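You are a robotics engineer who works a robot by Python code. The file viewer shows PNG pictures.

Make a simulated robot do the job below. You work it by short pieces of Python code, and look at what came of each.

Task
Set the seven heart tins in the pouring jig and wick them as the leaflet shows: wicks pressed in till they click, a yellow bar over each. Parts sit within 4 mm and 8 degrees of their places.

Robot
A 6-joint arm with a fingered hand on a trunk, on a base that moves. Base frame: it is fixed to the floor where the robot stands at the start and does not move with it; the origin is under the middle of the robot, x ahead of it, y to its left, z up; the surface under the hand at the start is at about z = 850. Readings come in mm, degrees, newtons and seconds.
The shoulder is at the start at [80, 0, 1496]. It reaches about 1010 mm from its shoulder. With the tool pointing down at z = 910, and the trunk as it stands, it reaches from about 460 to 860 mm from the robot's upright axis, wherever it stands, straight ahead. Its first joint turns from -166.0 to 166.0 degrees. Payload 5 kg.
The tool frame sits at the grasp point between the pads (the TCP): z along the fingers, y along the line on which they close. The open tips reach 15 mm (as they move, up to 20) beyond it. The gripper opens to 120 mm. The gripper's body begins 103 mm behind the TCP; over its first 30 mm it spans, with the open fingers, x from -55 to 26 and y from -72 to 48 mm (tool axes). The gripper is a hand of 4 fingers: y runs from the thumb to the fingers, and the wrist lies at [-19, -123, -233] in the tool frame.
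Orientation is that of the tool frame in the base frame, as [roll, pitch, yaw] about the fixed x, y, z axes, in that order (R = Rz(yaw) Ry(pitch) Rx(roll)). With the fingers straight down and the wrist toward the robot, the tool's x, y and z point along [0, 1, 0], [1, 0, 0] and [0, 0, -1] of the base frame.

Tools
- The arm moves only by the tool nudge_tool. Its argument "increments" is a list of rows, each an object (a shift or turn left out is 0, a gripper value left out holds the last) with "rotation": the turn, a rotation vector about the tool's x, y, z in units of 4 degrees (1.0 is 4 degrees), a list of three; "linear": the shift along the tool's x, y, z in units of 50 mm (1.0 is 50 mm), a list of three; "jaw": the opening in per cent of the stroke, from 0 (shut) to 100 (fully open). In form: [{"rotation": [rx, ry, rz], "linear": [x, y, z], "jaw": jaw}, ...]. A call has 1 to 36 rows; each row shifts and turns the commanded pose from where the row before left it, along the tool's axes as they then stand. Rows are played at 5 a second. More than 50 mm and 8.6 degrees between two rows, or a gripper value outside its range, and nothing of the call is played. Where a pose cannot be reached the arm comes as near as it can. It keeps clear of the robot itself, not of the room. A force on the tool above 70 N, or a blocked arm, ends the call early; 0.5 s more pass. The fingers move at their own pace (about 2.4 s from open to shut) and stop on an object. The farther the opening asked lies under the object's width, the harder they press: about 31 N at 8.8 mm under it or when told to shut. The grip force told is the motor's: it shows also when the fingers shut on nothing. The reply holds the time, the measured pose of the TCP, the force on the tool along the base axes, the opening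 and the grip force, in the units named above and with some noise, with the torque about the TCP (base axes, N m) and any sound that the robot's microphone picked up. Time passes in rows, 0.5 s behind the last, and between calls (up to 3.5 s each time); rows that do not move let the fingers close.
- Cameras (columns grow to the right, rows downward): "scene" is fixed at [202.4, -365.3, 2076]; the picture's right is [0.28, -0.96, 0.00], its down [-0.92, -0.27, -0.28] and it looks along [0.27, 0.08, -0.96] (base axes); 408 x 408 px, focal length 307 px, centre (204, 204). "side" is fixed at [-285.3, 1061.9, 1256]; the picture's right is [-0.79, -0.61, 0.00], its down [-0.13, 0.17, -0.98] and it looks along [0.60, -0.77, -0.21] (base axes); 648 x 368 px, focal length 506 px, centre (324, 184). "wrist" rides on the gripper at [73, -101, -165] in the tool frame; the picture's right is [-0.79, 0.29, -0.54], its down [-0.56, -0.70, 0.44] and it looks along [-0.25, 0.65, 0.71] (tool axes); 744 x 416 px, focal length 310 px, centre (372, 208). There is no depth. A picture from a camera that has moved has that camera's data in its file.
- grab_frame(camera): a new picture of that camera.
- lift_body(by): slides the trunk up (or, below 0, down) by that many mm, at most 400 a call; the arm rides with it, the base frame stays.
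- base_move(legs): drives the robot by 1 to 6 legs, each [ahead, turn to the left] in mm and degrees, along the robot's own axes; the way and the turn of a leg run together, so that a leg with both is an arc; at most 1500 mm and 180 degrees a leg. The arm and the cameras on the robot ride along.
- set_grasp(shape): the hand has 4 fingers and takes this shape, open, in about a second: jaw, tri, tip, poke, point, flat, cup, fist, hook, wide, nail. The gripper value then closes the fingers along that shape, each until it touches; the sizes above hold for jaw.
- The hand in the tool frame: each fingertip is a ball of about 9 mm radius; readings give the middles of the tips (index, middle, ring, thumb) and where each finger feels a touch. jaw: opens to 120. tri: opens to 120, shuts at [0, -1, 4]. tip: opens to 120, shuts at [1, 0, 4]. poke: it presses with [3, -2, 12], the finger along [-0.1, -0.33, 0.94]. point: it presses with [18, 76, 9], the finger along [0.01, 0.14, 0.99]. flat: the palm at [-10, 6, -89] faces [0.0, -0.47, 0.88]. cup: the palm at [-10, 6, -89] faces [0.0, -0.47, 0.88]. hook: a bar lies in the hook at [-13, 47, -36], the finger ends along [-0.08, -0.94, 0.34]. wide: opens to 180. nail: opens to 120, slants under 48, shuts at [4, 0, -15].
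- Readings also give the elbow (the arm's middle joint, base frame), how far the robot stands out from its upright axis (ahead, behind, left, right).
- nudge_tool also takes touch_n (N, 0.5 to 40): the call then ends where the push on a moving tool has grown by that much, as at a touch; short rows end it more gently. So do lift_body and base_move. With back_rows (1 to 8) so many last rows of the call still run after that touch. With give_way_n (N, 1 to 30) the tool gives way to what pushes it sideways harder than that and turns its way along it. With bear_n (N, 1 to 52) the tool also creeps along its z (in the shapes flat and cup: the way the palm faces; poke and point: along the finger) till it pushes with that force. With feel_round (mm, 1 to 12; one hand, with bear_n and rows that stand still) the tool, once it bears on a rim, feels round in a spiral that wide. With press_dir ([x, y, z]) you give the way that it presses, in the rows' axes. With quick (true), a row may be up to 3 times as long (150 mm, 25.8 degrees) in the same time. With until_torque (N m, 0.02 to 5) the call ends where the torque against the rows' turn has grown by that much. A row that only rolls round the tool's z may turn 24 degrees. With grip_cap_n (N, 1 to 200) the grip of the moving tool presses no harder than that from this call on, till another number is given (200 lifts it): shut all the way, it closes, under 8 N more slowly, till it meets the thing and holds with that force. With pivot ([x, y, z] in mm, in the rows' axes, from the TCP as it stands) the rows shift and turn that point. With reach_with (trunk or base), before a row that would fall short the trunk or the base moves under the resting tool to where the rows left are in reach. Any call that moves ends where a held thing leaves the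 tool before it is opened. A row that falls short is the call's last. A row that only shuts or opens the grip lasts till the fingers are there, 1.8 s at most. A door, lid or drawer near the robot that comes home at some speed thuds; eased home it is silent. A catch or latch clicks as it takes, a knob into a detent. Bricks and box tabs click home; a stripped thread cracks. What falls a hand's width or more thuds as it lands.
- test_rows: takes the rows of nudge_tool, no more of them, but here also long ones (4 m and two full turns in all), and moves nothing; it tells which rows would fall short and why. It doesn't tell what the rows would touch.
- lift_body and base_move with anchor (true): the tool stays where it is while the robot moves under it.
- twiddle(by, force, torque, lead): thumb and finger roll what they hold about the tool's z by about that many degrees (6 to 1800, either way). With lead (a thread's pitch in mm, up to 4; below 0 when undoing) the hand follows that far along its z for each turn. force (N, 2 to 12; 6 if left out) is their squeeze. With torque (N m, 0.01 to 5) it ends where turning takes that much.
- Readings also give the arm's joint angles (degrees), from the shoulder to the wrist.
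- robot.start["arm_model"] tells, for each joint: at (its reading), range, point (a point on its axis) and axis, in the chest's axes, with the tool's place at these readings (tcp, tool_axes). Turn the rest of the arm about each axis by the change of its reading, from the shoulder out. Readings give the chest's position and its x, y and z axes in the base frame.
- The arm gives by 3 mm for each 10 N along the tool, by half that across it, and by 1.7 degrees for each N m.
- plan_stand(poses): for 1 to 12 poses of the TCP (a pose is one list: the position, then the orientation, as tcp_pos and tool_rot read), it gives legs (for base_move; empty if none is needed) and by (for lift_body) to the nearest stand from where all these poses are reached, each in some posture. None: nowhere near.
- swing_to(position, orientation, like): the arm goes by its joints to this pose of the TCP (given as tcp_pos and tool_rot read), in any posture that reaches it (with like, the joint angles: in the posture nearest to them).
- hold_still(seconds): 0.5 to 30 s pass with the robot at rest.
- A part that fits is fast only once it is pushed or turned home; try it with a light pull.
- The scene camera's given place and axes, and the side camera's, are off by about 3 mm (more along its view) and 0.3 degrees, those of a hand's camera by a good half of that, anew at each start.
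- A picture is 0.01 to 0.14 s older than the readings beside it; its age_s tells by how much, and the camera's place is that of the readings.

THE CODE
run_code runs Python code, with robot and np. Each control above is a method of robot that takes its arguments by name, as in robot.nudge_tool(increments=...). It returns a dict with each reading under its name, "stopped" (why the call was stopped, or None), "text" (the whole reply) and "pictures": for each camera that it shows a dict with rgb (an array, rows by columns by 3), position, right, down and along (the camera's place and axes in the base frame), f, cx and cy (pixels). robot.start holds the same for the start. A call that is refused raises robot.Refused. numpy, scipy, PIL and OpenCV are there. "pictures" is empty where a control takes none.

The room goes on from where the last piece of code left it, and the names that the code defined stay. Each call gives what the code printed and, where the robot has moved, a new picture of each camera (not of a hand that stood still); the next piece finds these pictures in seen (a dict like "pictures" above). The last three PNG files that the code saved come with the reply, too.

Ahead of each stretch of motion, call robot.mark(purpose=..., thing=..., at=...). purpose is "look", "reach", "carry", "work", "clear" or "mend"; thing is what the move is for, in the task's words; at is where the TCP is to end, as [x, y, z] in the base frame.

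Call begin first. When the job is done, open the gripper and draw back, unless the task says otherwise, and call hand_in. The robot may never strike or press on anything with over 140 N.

Request:
begin()

```text
The code runs in /workdir/runs/start0.
clock: 0.0
tcp_pos: [692.3, 177.7, 1134.3]
tool_rot: [180.0, 0.0, 90.0]
wrist_force: [1.0, 0.0, -0.2]
ft_torque: [0.02, -0.02, 0.01]
opening: 119.5
grasp_force: 0.1
shape: jaw
fingertips: [[8.6, 67.7, 4.2], [-14.6, 68.7, 4.5], [-35.7, 68.4, -0.4], [0.0, -68.6, 1.6]]
joint angles: [-18.0, 30.3, 0.0, 102.6, -10.8, -97.1, 13.2]
elbow: [309.4, 73.8, 1164.1]
trunk travel left (down, up): [-775.0, 65.0]
robot x, y, heading: [-0.0, 0.5, 0.1]
stands out: [784.0, 296.0, 338.0, 338.0]
chest position: [0.6, -0.6, 1496.2]
chest axes: [[1.0, 0.0, -0.0001], [0.0, 1.0, -0.0001], [0.0001, 0.0001, 1.0]]
at 0 s; pictures: scene, wrist, side
```

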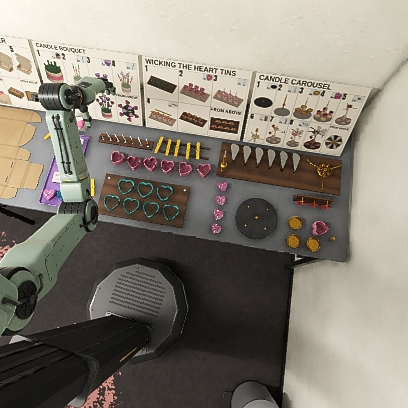

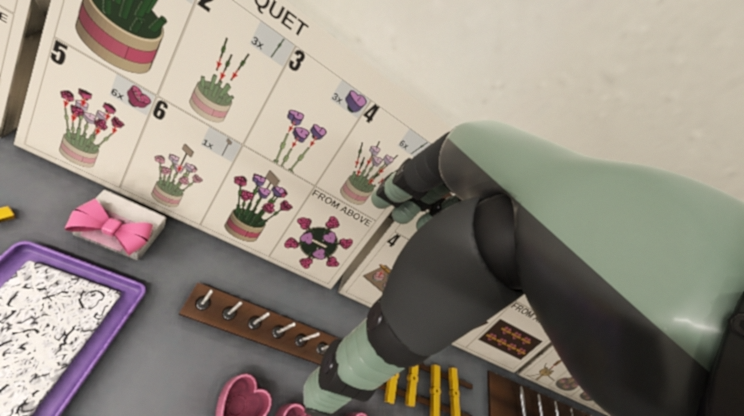

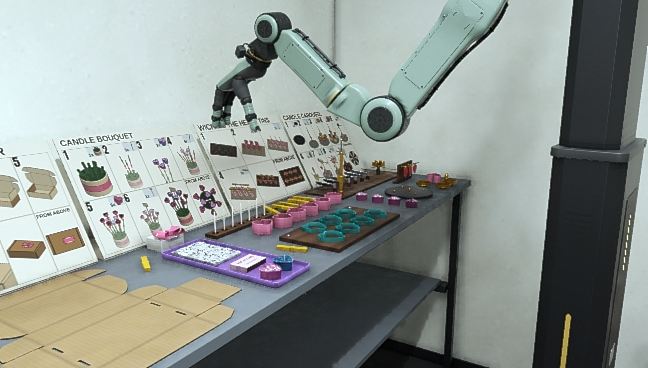

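```python
import numpy as np, cv2
from PIL import Image
print(robot.start.keys())
for k,v in robot.start.items():
    if k not in ('pictures',): print(k, v)
P=robot.start['pictures']
for c,p in P.items():
    print(c,{k:v for k,v in p.items() if k!='rgb'}, p['rgb'].shape)
def crop(p,x0,y0,x1,y1,s,name):
    im=p['rgb'][y0:y1,x0:x1] if isinstance(p,dict) else p[y0:y1,x0:x1]
    im=cv2.resize(im,None,fx=s,fy=s,interpolation=cv2.INTER_CUBIC)
    Image.fromarray(im).save(name)
crop(P['scene'],80,110,240,240,7,'a.png')
crop(P['scene'],130,45,260,145,8,'b.png')
crop(P['side'],170,100,420,290,5,'c.png')
```

```text
dict_keys(['stopped', 'text', 'clock', 'tcp_pos', 'tool_rot', 'wrist_force', 'ft_torque', 'opening', 'grasp_force', 'shape', 'fingertips', 'joint angles', 'elbow', 'trunk travel left (down, up)', 'robot x, y, heading', 'stands out', 'chest position', 'chest axes', 'pictures', 'arm_model'])
stopped None
text clock: 0.0
tcp_pos: [692.3, 177.7, 1134.3]
tool_rot: [180.0, 0.0, 90.0]
wrist_force: [1.0, 0.0, -0.2]
ft_torque: [0.02, -0.02, 0.01]
opening: 119.5
grasp_force: 0.1
shape: jaw
fingertips: [[8.6, 67.7, 4.2], [-14.6, 68.7, 4.5], [-35.7, 68.4, -0.4], [0.0, -68.6, 1.6]]
joint angles: [-18.0, 30.3, 0.0, 102.6, -10.8, -97.1, 13.2]
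elbow: [309.4, 73.8, 1164.1]
trunk travel left (down, up): [-775.0, 65.0]
robot x, y, heading: [-0.0, 0.5, 0.1]
stands out: [784.0, 296.0, 338.0, 338.0]
chest position: [0.6, -0.6, 1496.2]
chest axes: [[1.0, 0.0, -0.0001], [0.0, 1.0, -0.0001], [0.0001, 0.0001, 1.0]]
clock 0.0
tcp_pos [692.3, 177.7, 1134.3]
tool_rot [180.0, 0.0, 90.0]
wrist_force [1.0, 0.0, -0.2]
ft_torque [0.02, -0.02, 0.01]
opening 119.5
grasp_force 0.1
shape jaw
fingertips [[8.6, 67.7, 4.2], [-14.6, 68.7, 4.5], [-35.7, 68.4, -0.4], [0.0, -68.6, 1.6]]
joint angles [-18.0, 30.3, 0.0, 102.6, -10.8, -97.1, 13.2]
elbow [309.4, 73.8, 1164.1]
trunk travel left (down, up) [-775.0, 65.0]
robot x, y, heading [-0.0, 0.5, 0.1]
stands out [784.0, 296.0, 338.0, 338.0]
chest position [0.6, -0.6, 1496.2]
chest axes [[1.0, 0.0, -0.0001], [0.0, 1.0, -0.0001], [0.0001, 0.0001, 1.0]]
arm_model {'at': [-17.95, 30.32, 0.0, 102.59, -10.77, -97.15, 13.16], 'range': [[-164.0, 164.0], [-66.0, 124.0], [0.0, 0.0], [2.0, 147.0], [-164.0, 164.0], [-115.0, 115.0], [-172.0, 172.0]], 'point': [[79.8, -0.1, 105.1], [79.9, -0.1, 0.1], [138.5, 18.9, -105.3], [307.2, 73.6, -331.8], [408.0, 106.2, -286.1], [569.1, 158.4, -128.7], [611.2, 158.4, -184.6]], 'axis': [[0.0001, 0.0001, -1.0], [0.3082, -0.9513, 0.0], [0.0, 0.0, 0.0], [0.3082, -0.9513, 0.0], [0.6967, 0.2257, 0.6809], [0.1818, -0.9738, 0.1368], [0.6018, 0.0002, -0.7986]], 'slides': [False, False, False, False, False, False, False], 'tcp': [692.0, 177.9, -361.7], 'tool_axes': [[0.0001, 1.0, 0.0003], [1.0, -0.0001, 0.0], [0.0, 0.0003, -1.0]]}
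scene {'position': array([ 202.4, -365.3, 2076. ]), 'right': array([ 0.28, -0.96,  0.  ]), 'down': array([-0.9224, -0.269 , -0.2772]), 'along': array([ 0.2661,  0.0776, -0.9608]), 'f': 306.7, 'cx': 204.0, 'cy': 204.0, 'age_s': 0.074} (408, 408, 3)
wrist {'position': array([ 590.7,  251.5, 1299.1]), 'right': array([ 0.2885, -0.7887,  0.5429]), 'down': array([-0.6999, -0.5607, -0.4425]), 'along': array([ 0.6533, -0.2523, -0.7138]), 'f': 309.9, 'cx': 372.0, 'cy': 208.0, 'age_s': 0.024} (416, 744, 3)
side {'position': array([-285.3, 1061.9, 1256. ]), 'right': array([-0.79  , -0.6131,  0.    ]), 'down': array([-0.1282,  0.1652, -0.9779]), 'along': array([ 0.5996, -0.7725, -0.2091]), 'f': 505.5, 'cx': 324.0, 'cy': 184.0, 'age_s': 0.102} (368, 648, 3)
at 0 s; pictures: a.png, b.png, c.png
```

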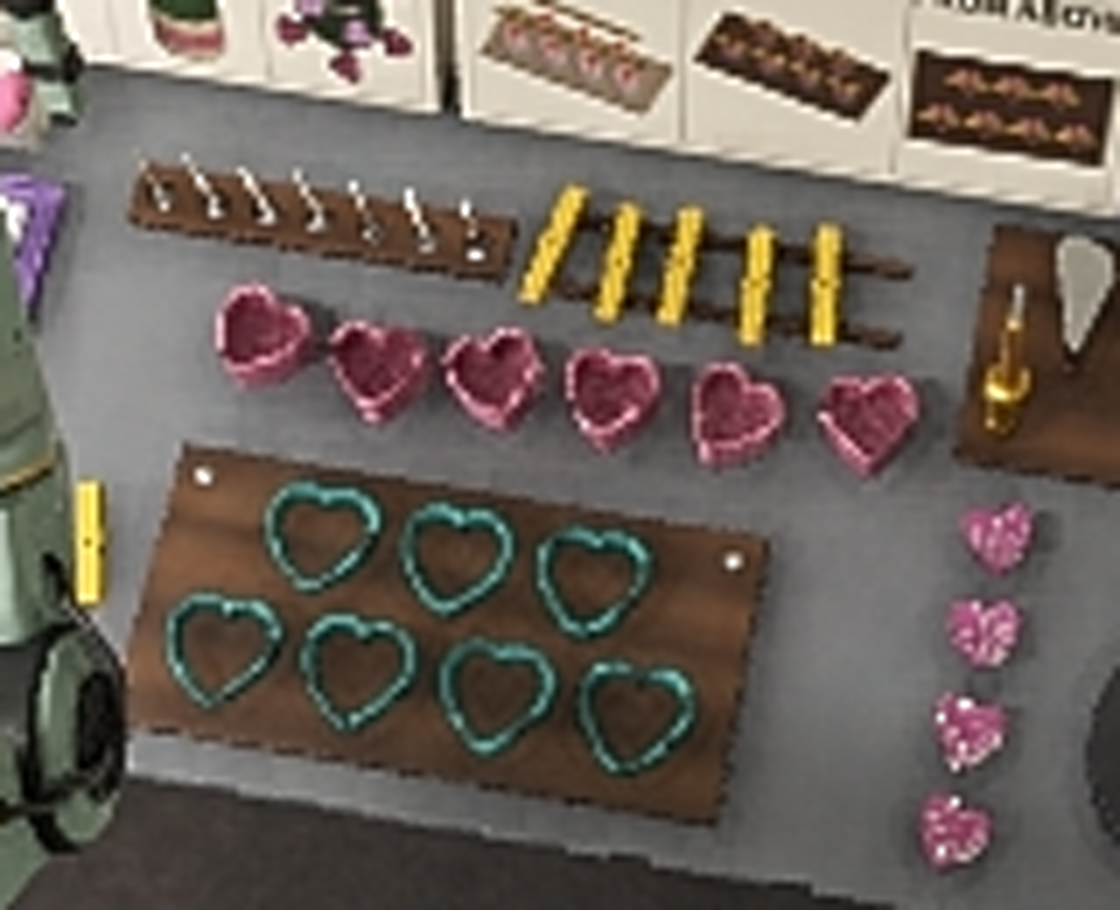

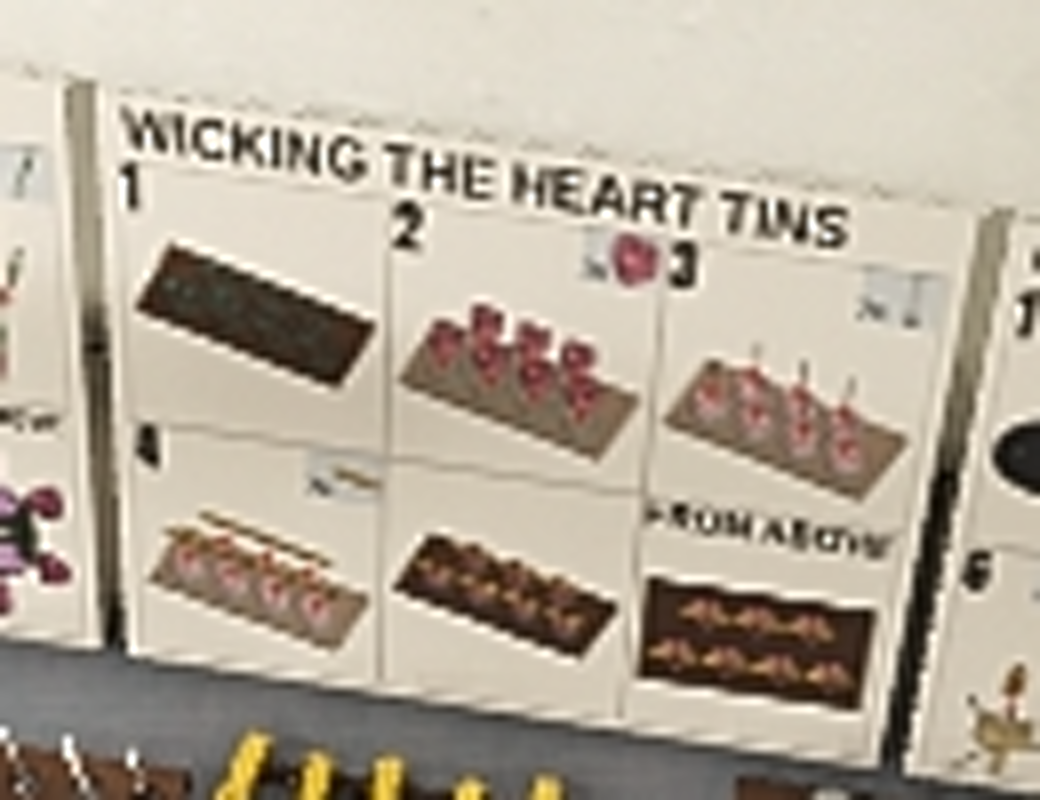

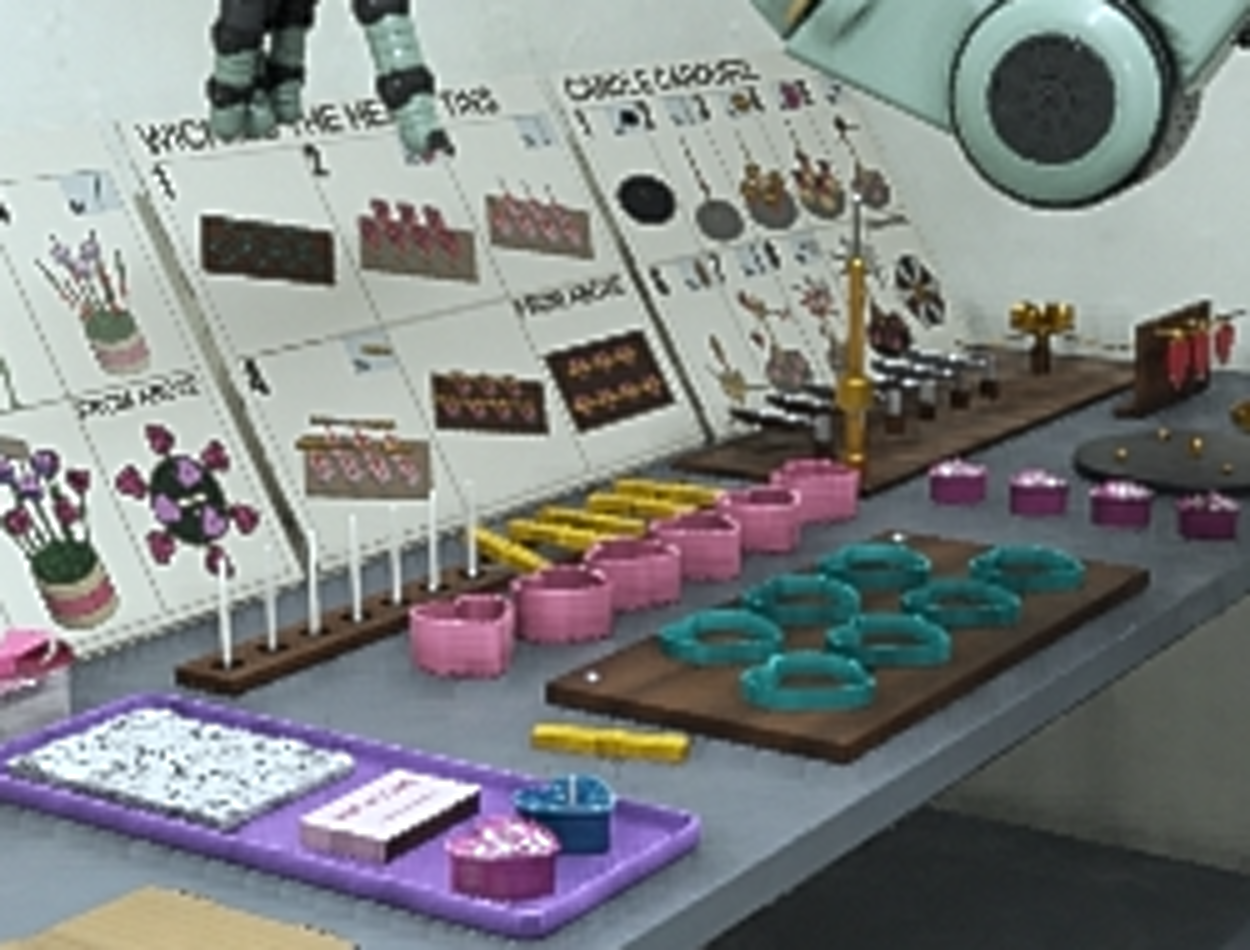

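```python
def grab(cam,n=1):
    ims=[];p=None
    for i in range(n):
        r=robot.grab_frame(camera=cam)
        p=r['pictures'][cam]
        ims.append(p['rgb'].astype(np.float32))
    q=dict(p); q['rgb']=np.clip(np.mean(ims,0)+.5,0,255).astype(np.uint8); q['f32']=np.mean(ims,0)
    return q
S0=grab('scene',8); D0=grab('side',8); W0=grab('wrist',4)
r=robot.grab_frame(camera='scene'); print(r['text'])
crop(S0,230,130,360,270,7,'a.png')
crop(S0,0,90,130,230,7,'b.png')
crop(D0,0,180,330,368,4,'c.png')
```

```text
taken
at 0 s; pictures: a.png, b.png, c.png
```

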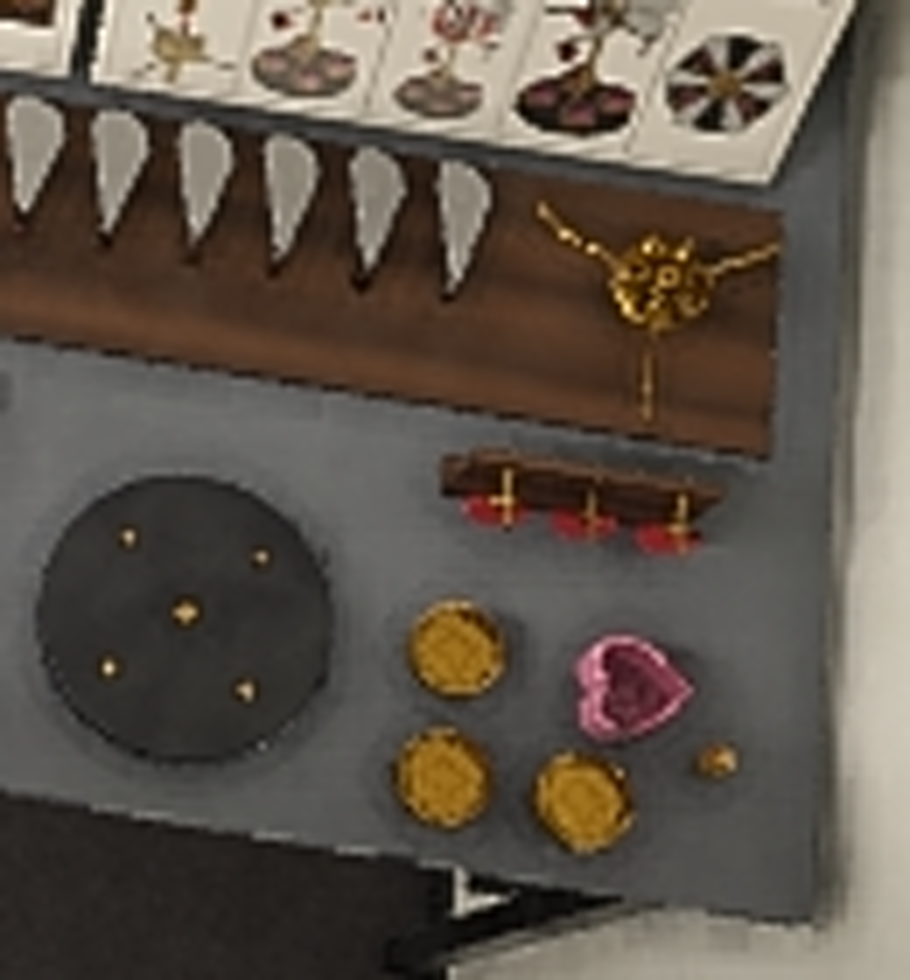

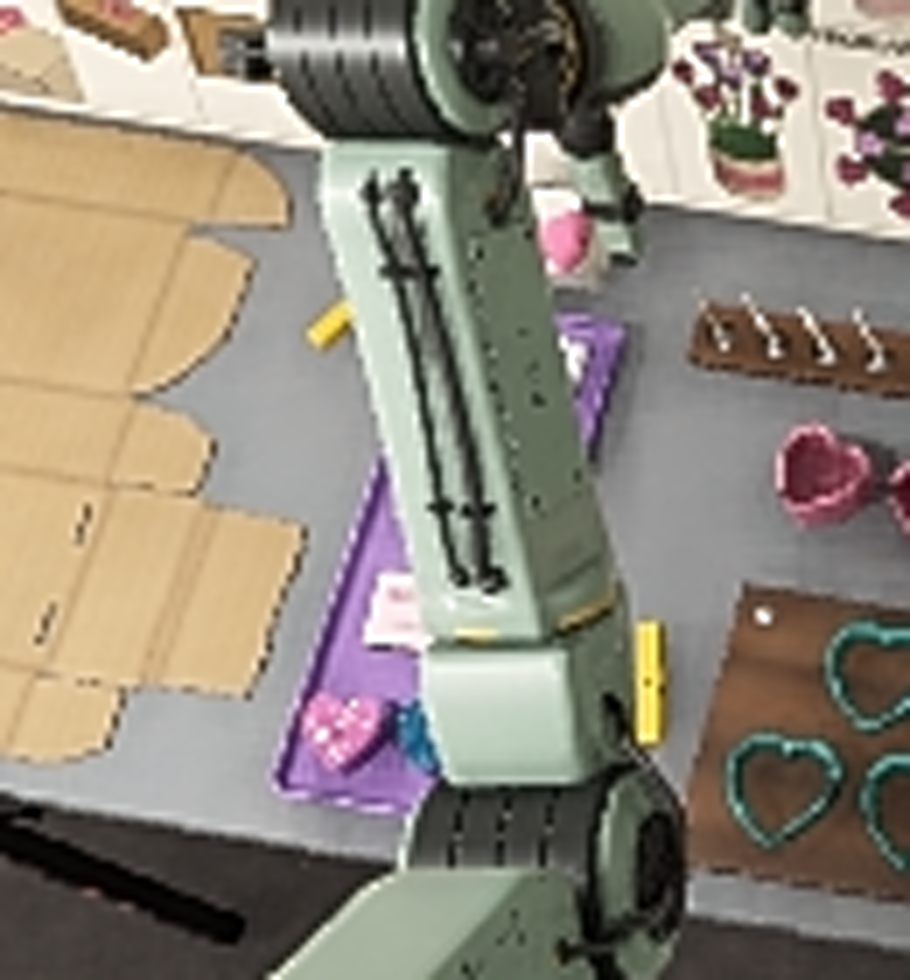

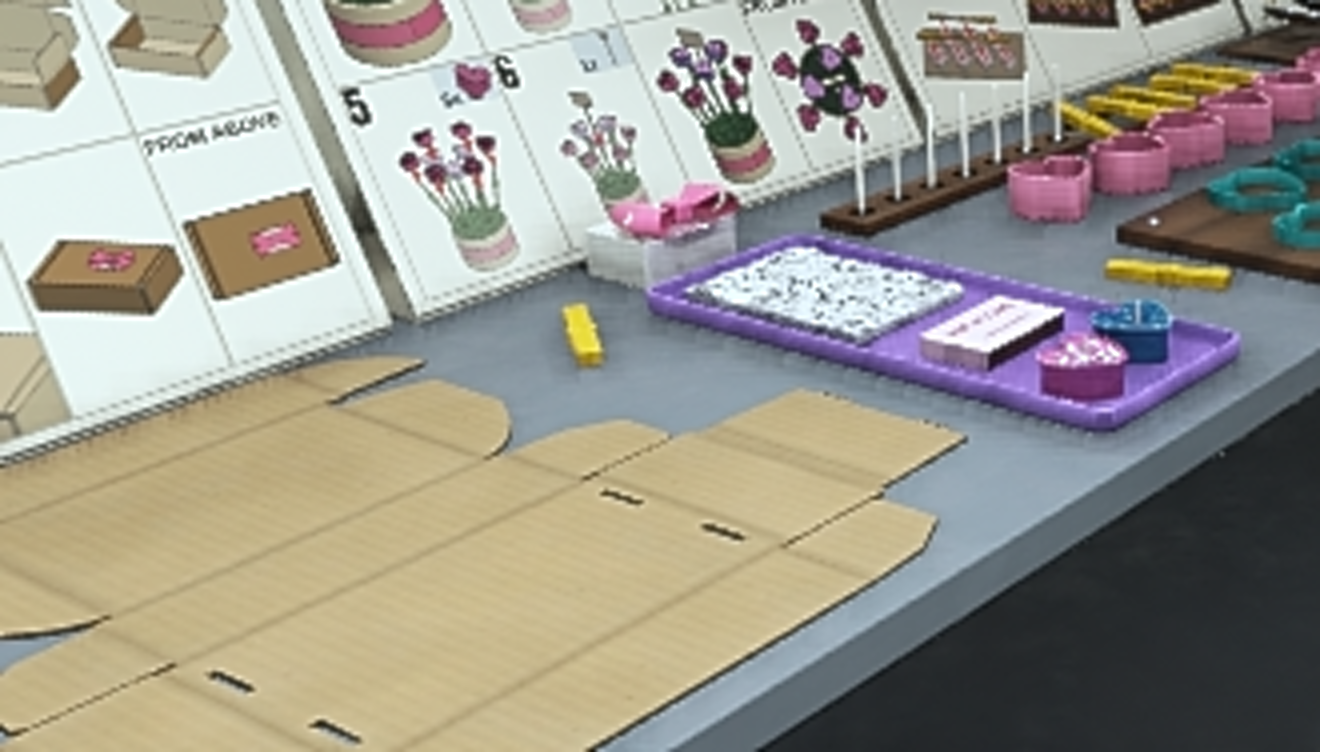

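```python
def ray(p,u,v):
    d=np.array(p['along'])+np.array(p['right'])*(u-p['cx'])/p['f']+np.array(p['down'])*(v-p['cy'])/p['f']
    return d/np.linalg.norm(d)
def onz(p,u,v,z):
    d=ray(p,u,v);o=np.array(p['position']);return o+d*(z-o[2])/d[2]
def proj(p,X):
    X=np.asarray(X,float)-np.array(p['position'])
    a=X@np.array(p['along'])
    return np.stack([p['cx']+p['f']*(X@np.array(p['right']))/a,p['cy']+p['f']*(X@np.array(p['down']))/a],-1)
def tri(obs):
    A=np.zeros((3,3));b=np.zeros(3)
    for p,u,v in obs:
        d=ray(p,u,v);M=np.eye(3)-np.outer(d,d);A+=M;b+=M@np.array(p['position'])
    X=np.linalg.solve(A,b)
    return X,[np.round(proj(p,X)-[u,v],2) for p,u,v in obs]
PO=0.5  # pixel-centre convention: continuous coordinate = index+0.5
def ortho(p,z,x0,x1,y0,y1,s,name=None,grid=50,gain=1):
    # up = +x , left = +y
    xs=x1-(np.arange(int((x1-x0)*s))+.5)/s; ys=y1-(np.arange(int((y1-y0)*s))+.5)/s
    X,Y=np.meshgrid(xs,ys,indexing='ij')
    uv=proj(p,np.stack([X,Y,np.full_like(X,z)],-1))-PO
    im=cv2.remap(p['rgb'],uv[...,0].astype(np.float32),uv[...,1].astype(np.float32),cv2.INTER_CUBIC)
    if gain!=1: im=np.clip(im.astype(float)*gain,0,255).astype(np.uint8)
    if grid:
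        ov=im.copy()
        for x in range(int(np.ceil(x0/grid)*grid),int(x1)+1,grid):
            r=int((x1-x)*s);cv2.line(ov,(0,r),(im.shape[1],r),(255,255,255),1)
        for y in range(int(np.ceil(y0/grid)*grid),int(y1)+1,grid):
            c=int((y1-y)*s);cv2.line(ov,(c,0),(c,im.shape[0]),(255,255,255),1)
        im=cv2.addWeighted(ov,.3,im,.7,0)
        for x in range(int(np.ceil(x0/grid)*grid),int(x1)+1,grid):
            cv2.putText(im,str(x),(2,int((x1-x)*s)-2),0,.45,(0,255,255),1)
        for y in range(int(np.ceil(y0/grid)*grid),int(y1)+1,grid):
            cv2.putText(im,str(y),(int((y1-y)*s)+2,12),0,.45,(0,255,255),1)
    if name: Image.fromarray(im).save(name)
    return im
ortho(S0,860,250,950,-1000,600,1,'a.png',100)
ortho(S0,870,350,850,-420,180,2.2,'b.png',50)
ortho(W0,860,450,950,-300,550,1.6,'c.png',50)
```

```text
at 0 s; pictures: a.png, b.png, c.png
```

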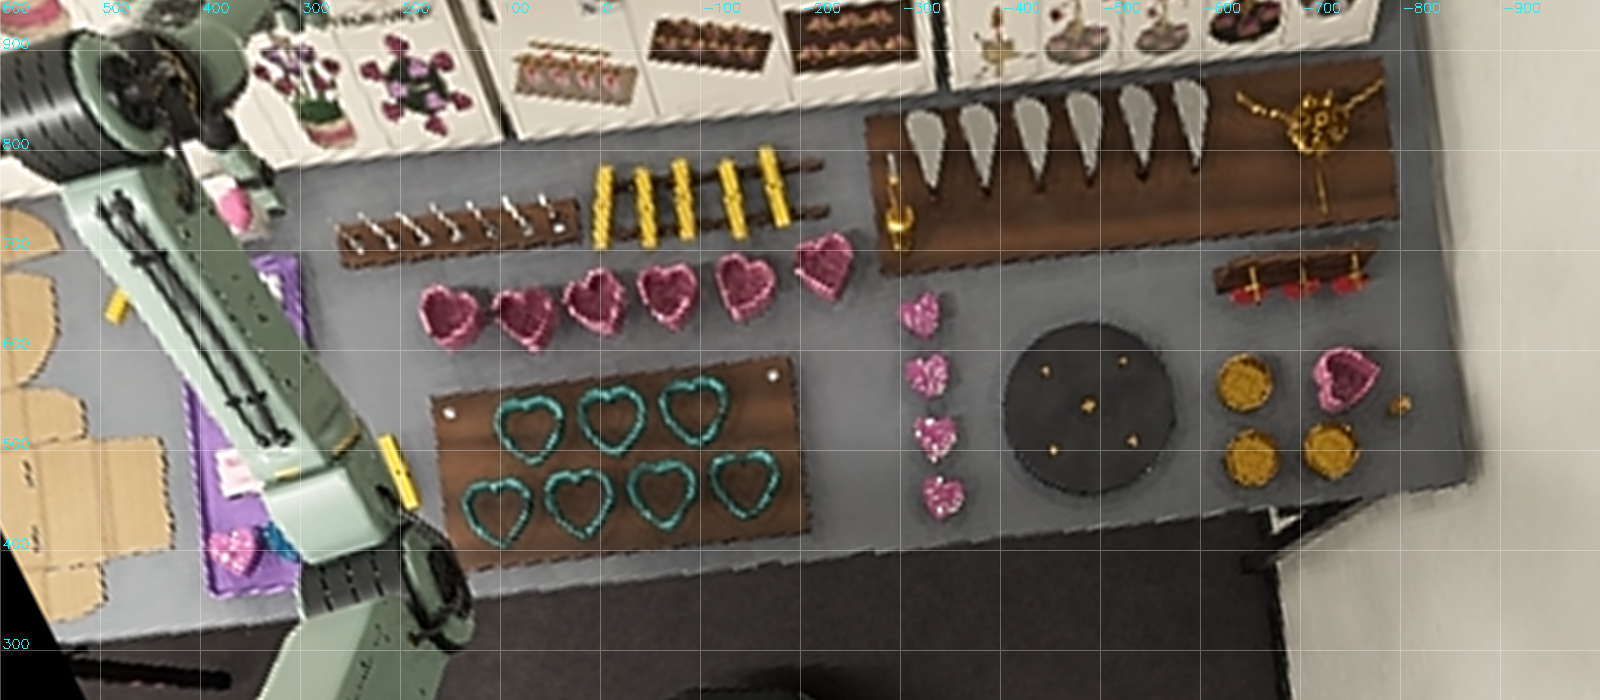

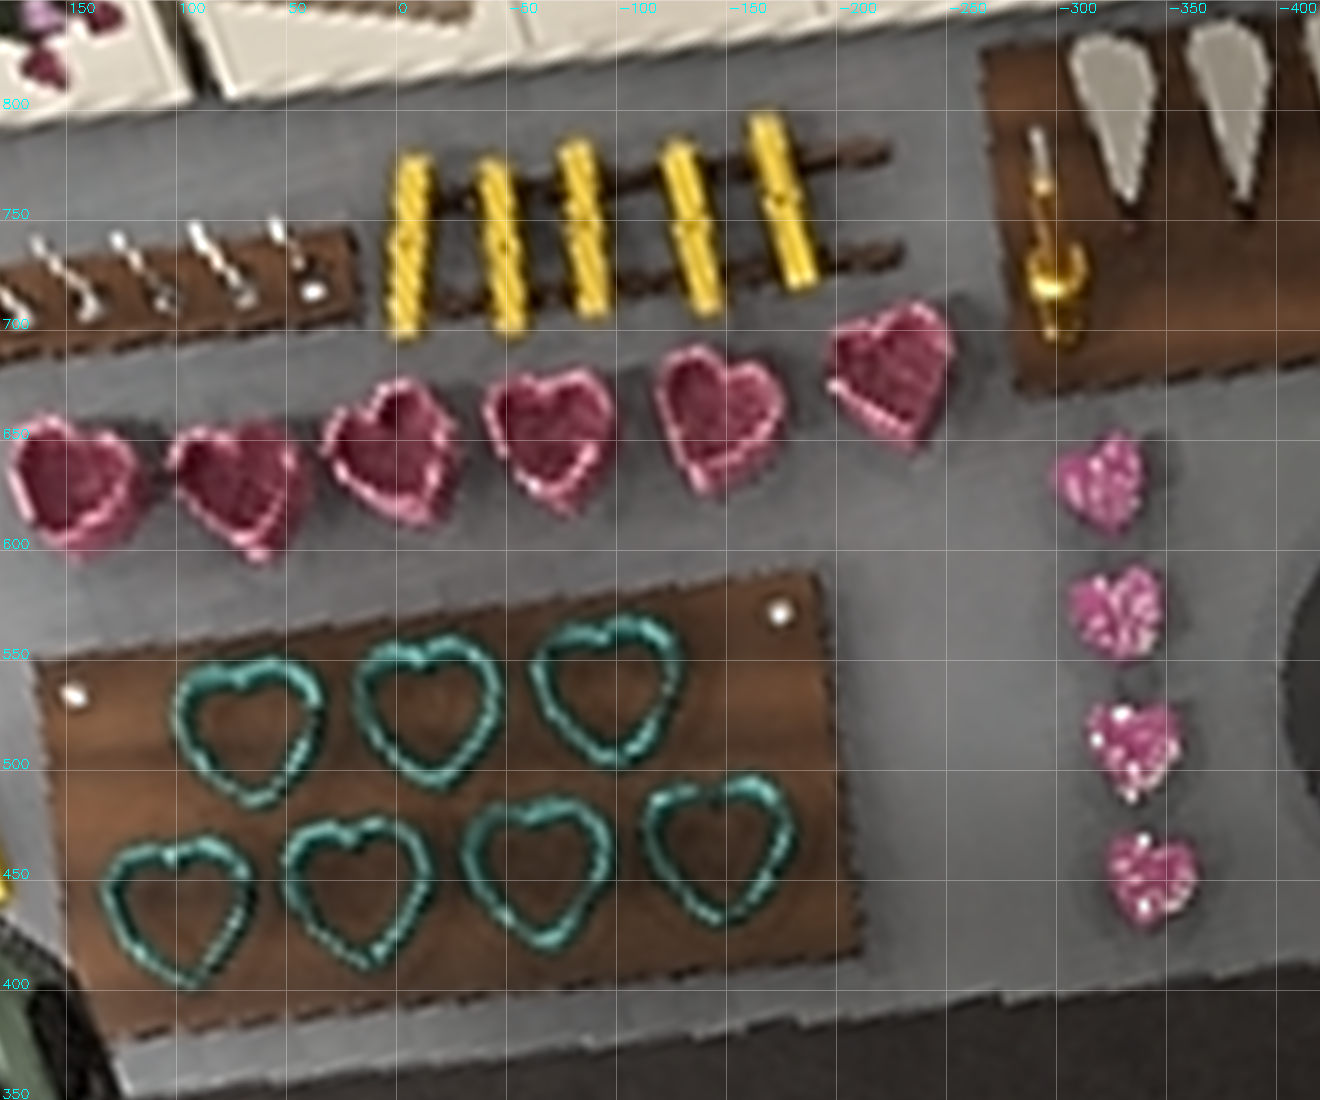

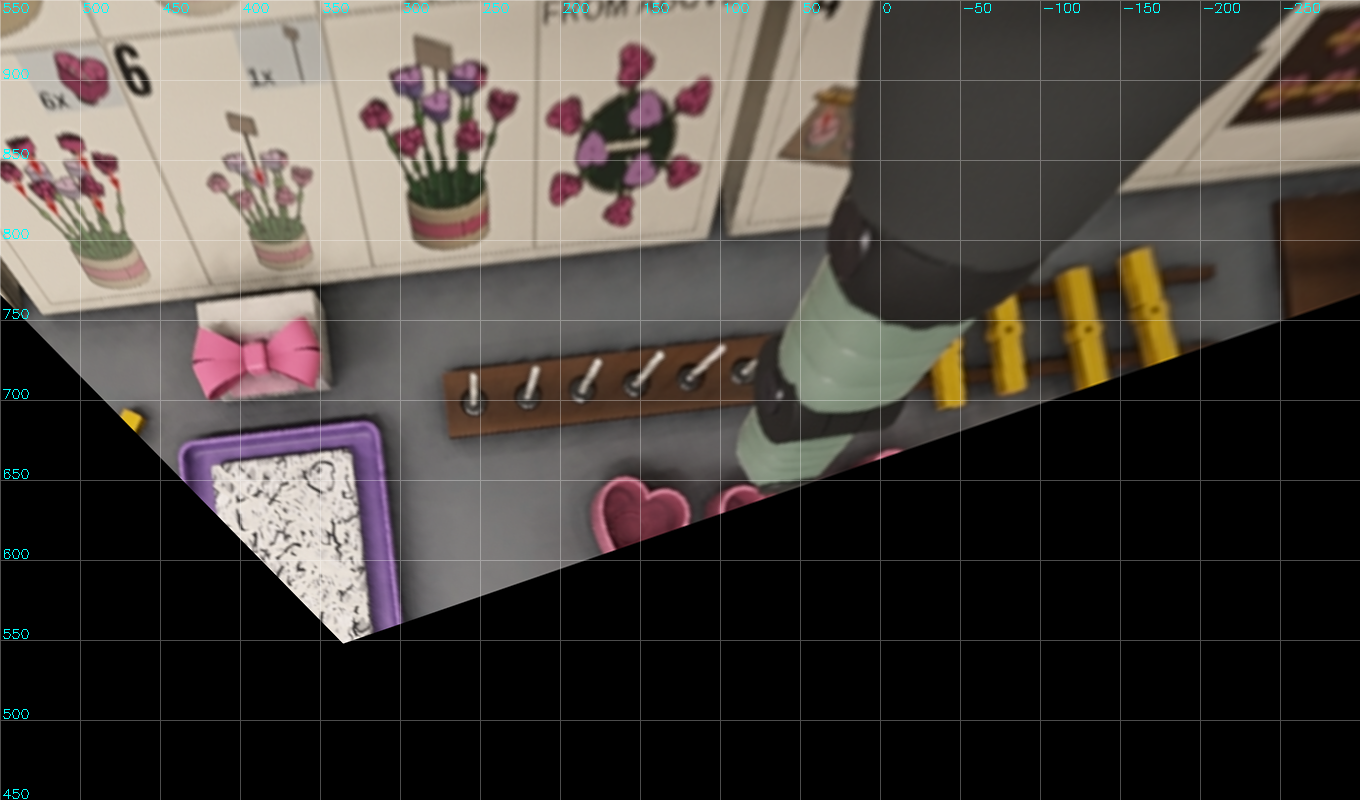

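```python
from scipy.spatial.transform import Rotation as Rot, Slerp
from scipy.optimize import least_squares
AM=robot.start['arm_model']
q0=np.array(AM['at']);PT=np.array(AM['point']);AX=np.array(AM['axis']);RG=np.array(AM['range'])
T0p=np.array(AM['tcp']);T0R=np.array(AM['tool_axes']).T
u_,_,v_=np.linalg.svd(T0R);T0R=u_@v_
JI=[0,1,3,4,5,6]
def fk(q,full=False):
    R=np.eye(3);t=np.zeros(3);pts=[]
    for i in range(7):
        pts.append(R@PT[i]+t)
        if i==2: continue
        a=AX[i]/np.linalg.norm(AX[i]);Ri=Rot.from_rotvec(a*np.radians(q[i]-q0[i])).as_matrix()
        t=R@(PT[i]-Ri@PT[i])+t;R=R@Ri
    if full: return R@T0p+t,R@T0R,np.array(pts)
    return R@T0p+t,R@T0R
def RPY(r): return Rot.from_euler('xyz',r,degrees=True).as_matrix()
def Rdown(yaw): return RPY([180,0,yaw])
def ik(p,R,qs=None,chest=(0,0,1496),head=0):
    Rh=Rot.from_euler('z',head,degrees=True).as_matrix()
    p=Rh.T@(np.array(p,float)-np.array(chest));R=Rh.T@R
    qs=q0 if qs is None else np.array(qs,float)
    def full(x):
        q=np.zeros(7);q[JI]=x;return q
    def f(x):
        pp,RR=fk(full(x));return np.r_[pp-p,Rot.from_matrix(RR@R.T).as_rotvec()*300]
    s=least_squares(f,np.clip(qs[JI],RG[JI,0]+.01,RG[JI,1]-.01),bounds=(RG[JI,0],RG[JI,1]),max_nfev=60)
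    q=full(s.x);el=Rh@fk(q,True)[2][3]+np.array(chest)
    return q,np.linalg.norm(s.fun),el
for nm,p in dict(jigFL=(440,100,885),jigFR=(468,-145,885),jigB=(530,-12,885),tinL=(630,150,875),tinR=(680,-222,875),wickL=(700,255,895),bar=(745,-50,870),barL=(478,200,860)).items():
    print(nm)
    for sgn in (1,-1):
        qs=q0;out=[]
        for yaw in range(90,90+sgn*181,sgn*30):
            q,e,el=ik(p,Rdown(yaw),qs);qs=q
            out.append(f"{yaw}:{'ok' if e<1 else 'X%d'%e}(el{q[3]:.0f} r{q[4]:.0f} p{q[5]:.0f} f{q[6]:.0f})")
        print('   ',' '.join(out))
```

```text
jigFL
    90:ok(el118 r-12 p-65 f20) 120:ok(el117 r16 p-67 f-27) 150:ok(el110 r33 p-84 f-61) 180:ok(el101 r38 p-101 f-86) 210:X1(el91 r35 p-115 f-109) 240:X55(el79 r25 p-115 f-134) 270:X83(el53 r10 p-115 f-163)
    90:ok(el118 r-12 p-65 f20) 60:ok(el114 r-32 p-82 f60) 30:ok(el107 r-38 p-102 f87) 0:X14(el97 r-35 p-115 f111) -30:X68(el85 r-24 p-115 f139) -60:X90(el54 r-7 p-115 f171) -90:X131(el34 r6 p-115 f172)
jigFR
    90:ok(el111 r20 p-70 f-33) 120:ok(el103 r34 p-86 f-65) 150:ok(el93 r38 p-102 f-90) 180:X1(el82 r34 p-115 f-114) 210:X47(el62 r22 p-115 f-141) 240:X61(el38 r6 p-115 f-169) 270:X114(el35 r-6 p-115 f-172)
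    90:ok(el111 r20 p-70 f-33) 60:ok(el114 r-6 p-65 f11) 30:ok(el111 r-29 p-78 f51) 0:ok(el103 r-37 p-97 f80) -30:ok(el92 r-36 p-114 f105) -60:X48(el78 r-26 p-115 f133) -90:X67(el42 r-10 p-115 f166)
jigB
    90:ok(el109 r4 p-65 f-6) 120:ok(el104 r26 p-75 f-45) 150:ok(el94 r36 p-91 f-74) 180:ok(el82 r37 p-105 f-99) 210:X6(el69 r30 p-115 f-124) 240:X33(el45 r16 p-115 f-153) 270:X49(el36 r2 p-115 f-172)
    90:ok(el109 r4 p-65 f-6) 60:ok(el108 r-22 p-71 f37) 30:ok(el101 r-35 p-89 f70) 0:ok(el90 r-37 p-106 f96) -30:X19(el76 r-31 p-115 f123) -60:X46(el47 r-16 p-115 f155) -90:X56(el35 r-1 p-115 f172)
tinL
    90:ok(el88 r-11 p-62 f19) 120:ok(el86 r14 p-63 f-24) 150:ok(el76 r31 p-74 f-60) 180:ok(el59 r37 p-87 f-89) 210:ok(el31 r33 p-93 f-119) 240:X20(el12 r22 p-94 f-145) 270:X33(el12 r9 p-99 f-167)
    90:ok(el88 r-11 p-62 f19) 60:ok(el83 r-30 p-75 f57) 30:ok(el70 r-37 p-90 f87) 0:ok(el49 r-33 p-101 f116) -30:X5(el12 r-21 p-96 f147) -60:X27(el12 r-6 p-100 f170) -90:X98(el2 r9 p-94 f172)
tinR
    90:ok(el69 r18 p-59 f-32) 120:ok(el53 r34 p-69 f-69) 150:X4(el12 r39 p-71 f-106) 180:X43(el12 r32 p-83 f-127) 210:X69(el12 r20 p-91 f-148) 240:X79(el12 r6 p-96 f-172) 270:X126(el2 r-11 p-89 f-172)
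    90:ok(el69 r18 p-59 f-32) 60:ok(el74 r-7 p-57 f12) 30:ok(el68 r-28 p-67 f52) 0:ok(el52 r-37 p-80 f85) -30:X6(el12 r-35 p-81 f121) -60:X45(el12 r-24 p-91 f142) -90:X70(el12 r-10 p-96 f165)
wickL
    90:ok(el69 r-17 p-61 f29) 120:ok(el68 r8 p-57 f-13) 150:ok(el56 r29 p-64 f-54) 180:ok(el19 r40 p-68 f-93) 210:X41(el12 r35 p-78 f-117) 240:X74(el12 r26 p-88 f-138) 270:X92(el12 r12 p-95 f-161)
    90:ok(el69 r-17 p-61 f29) 60:ok(el58 r-33 p-72 f66) 30:ok(el28 r-38 p-80 f101) 0:X37(el12 r-30 p-86 f128) -30:X71(el12 r-18 p-94 f150) -60:X91(el12 r-3 p-97 f172) -90:X151(el2 r14 p-89 f172)
bar
    90:ok(el65 r5 p-53 f-9) 120:ok(el53 r28 p-59 f-52) 150:X1(el12 r41 p-61 f-94) 180:X43(el12 r36 p-74 f-116) 210:X77(el12 r27 p-85 f-137) 240:X96(el12 r14 p-92 f-159) 270:X110(el11 r-2 p-94 f-172)
    90:ok(el65 r5 p-53 f-9) 60:ok(el64 r-20 p-58 f35) 30:ok(el51 r-35 p-70 f73) 0:X6(el12 r-38 p-73 f110) -30:X48(el12 r-29 p-85 f131) -60:X80(el12 r-16 p-92 f153) -90:X100(el12 r-1 p-95 f172)
barL
    90:ok(el105 r-21 p-67 f36) 120:ok(el105 r5 p-61 f-9) 150:ok(el100 r27 p-72 f-49) 180:ok(el90 r36 p-89 f-78) 210:ok(el77 r36 p-103 f-103) 240:ok(el65 r29 p-113 f-127) 270:X17(el49 r15 p-115 f-154)
    90:ok(el105 r-21 p-67 f36) 60:ok(el98 r-35 p-85 f70) 30:ok(el88 r-37 p-102 f97) 0:ok(el75 r-30 p-115 f123) -30:X28(el53 r-17 p-115 f153) -60:X41(el42 r-2 p-115 f172) -90:X127(el2 r15 p-96 f172)
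at 0 s; pictures: none, as the robot has not moved
```

```python
sc=lambda a,b:(S0,80+a/7,110+b/7)
sd=lambda a,b:(D0,170+a/5,100+b/5)
for nm,o in dict(spindle=[sc(1018,285),sd(857,195)],spbase=[sc(998,425),sd(857,465)],screwL=[sc(203,475),sd(593,677)],screwR=[sc(733,560),sd(899,537)],
   jigBL=[sc(187,443),sd(548,683)],jigFR=[sc(715,822),sd(1148,570)],wick1=[sc(143,160),sd(223,560)],wick7=[sc(466,203),sd(470,480)],wick1b=[sc(162,203),sd(228,664)],
   barLa=[sc(90,483),sd(535,731)],barLb=[sc(88,602),sd(685,740)]).items():
    X,e=tri(o);print(nm,np.round(X,1),e)
crop(D0,240,185,345,245,12,'a.png')
crop(D0,200,190,290,245,12,'b.png')
crop(W0,170,270,480,416,4,'c.png')
```

```text
spindle [ 701.7 -301.9 1050.7] [array([0.12, 0.47]), array([-0.51, -0.22])]
spbase [ 699.8 -302.5  865.3] [array([0.06, 0.25]), array([-0.32, -0.12])]
screwL [536.4 150.1 861.4] [array([0.03, 0.11]), array([-0.19, -0.08])]
screwR [ 574.  -173.2  861.5] [array([0.04, 0.17]), array([-0.25, -0.08])]
jigBL [552.8 167.  859.7] [array([0.1, 0.3]), array([-0.51, -0.23])]
jigFR [ 420.1 -209.8  858.4] [array([0.01, 0.04]), array([-0.08, -0.01])]
wick1 [705.7 240.  911.9] [array([-0.33, -0.7 ]), array([1.01, 0.63])]
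wick7 [729.2  39.4 914.6] [array([0.01, 0.01]), array([-0.04, -0.01])]
wick1b [702.7 243.9 858.4] [array([-0.16, -0.37]), array([0.54, 0.33])]
barLa [514.2 216.6 855.5] [array([0.02, 0.05]), array([-0.11, -0.04])]
barLb [443.3 188.4 858.1] [array([-0.02, -0.05]), array([0.07, 0.04])]
at 0 s; pictures: a.png, b.png, c.png
```

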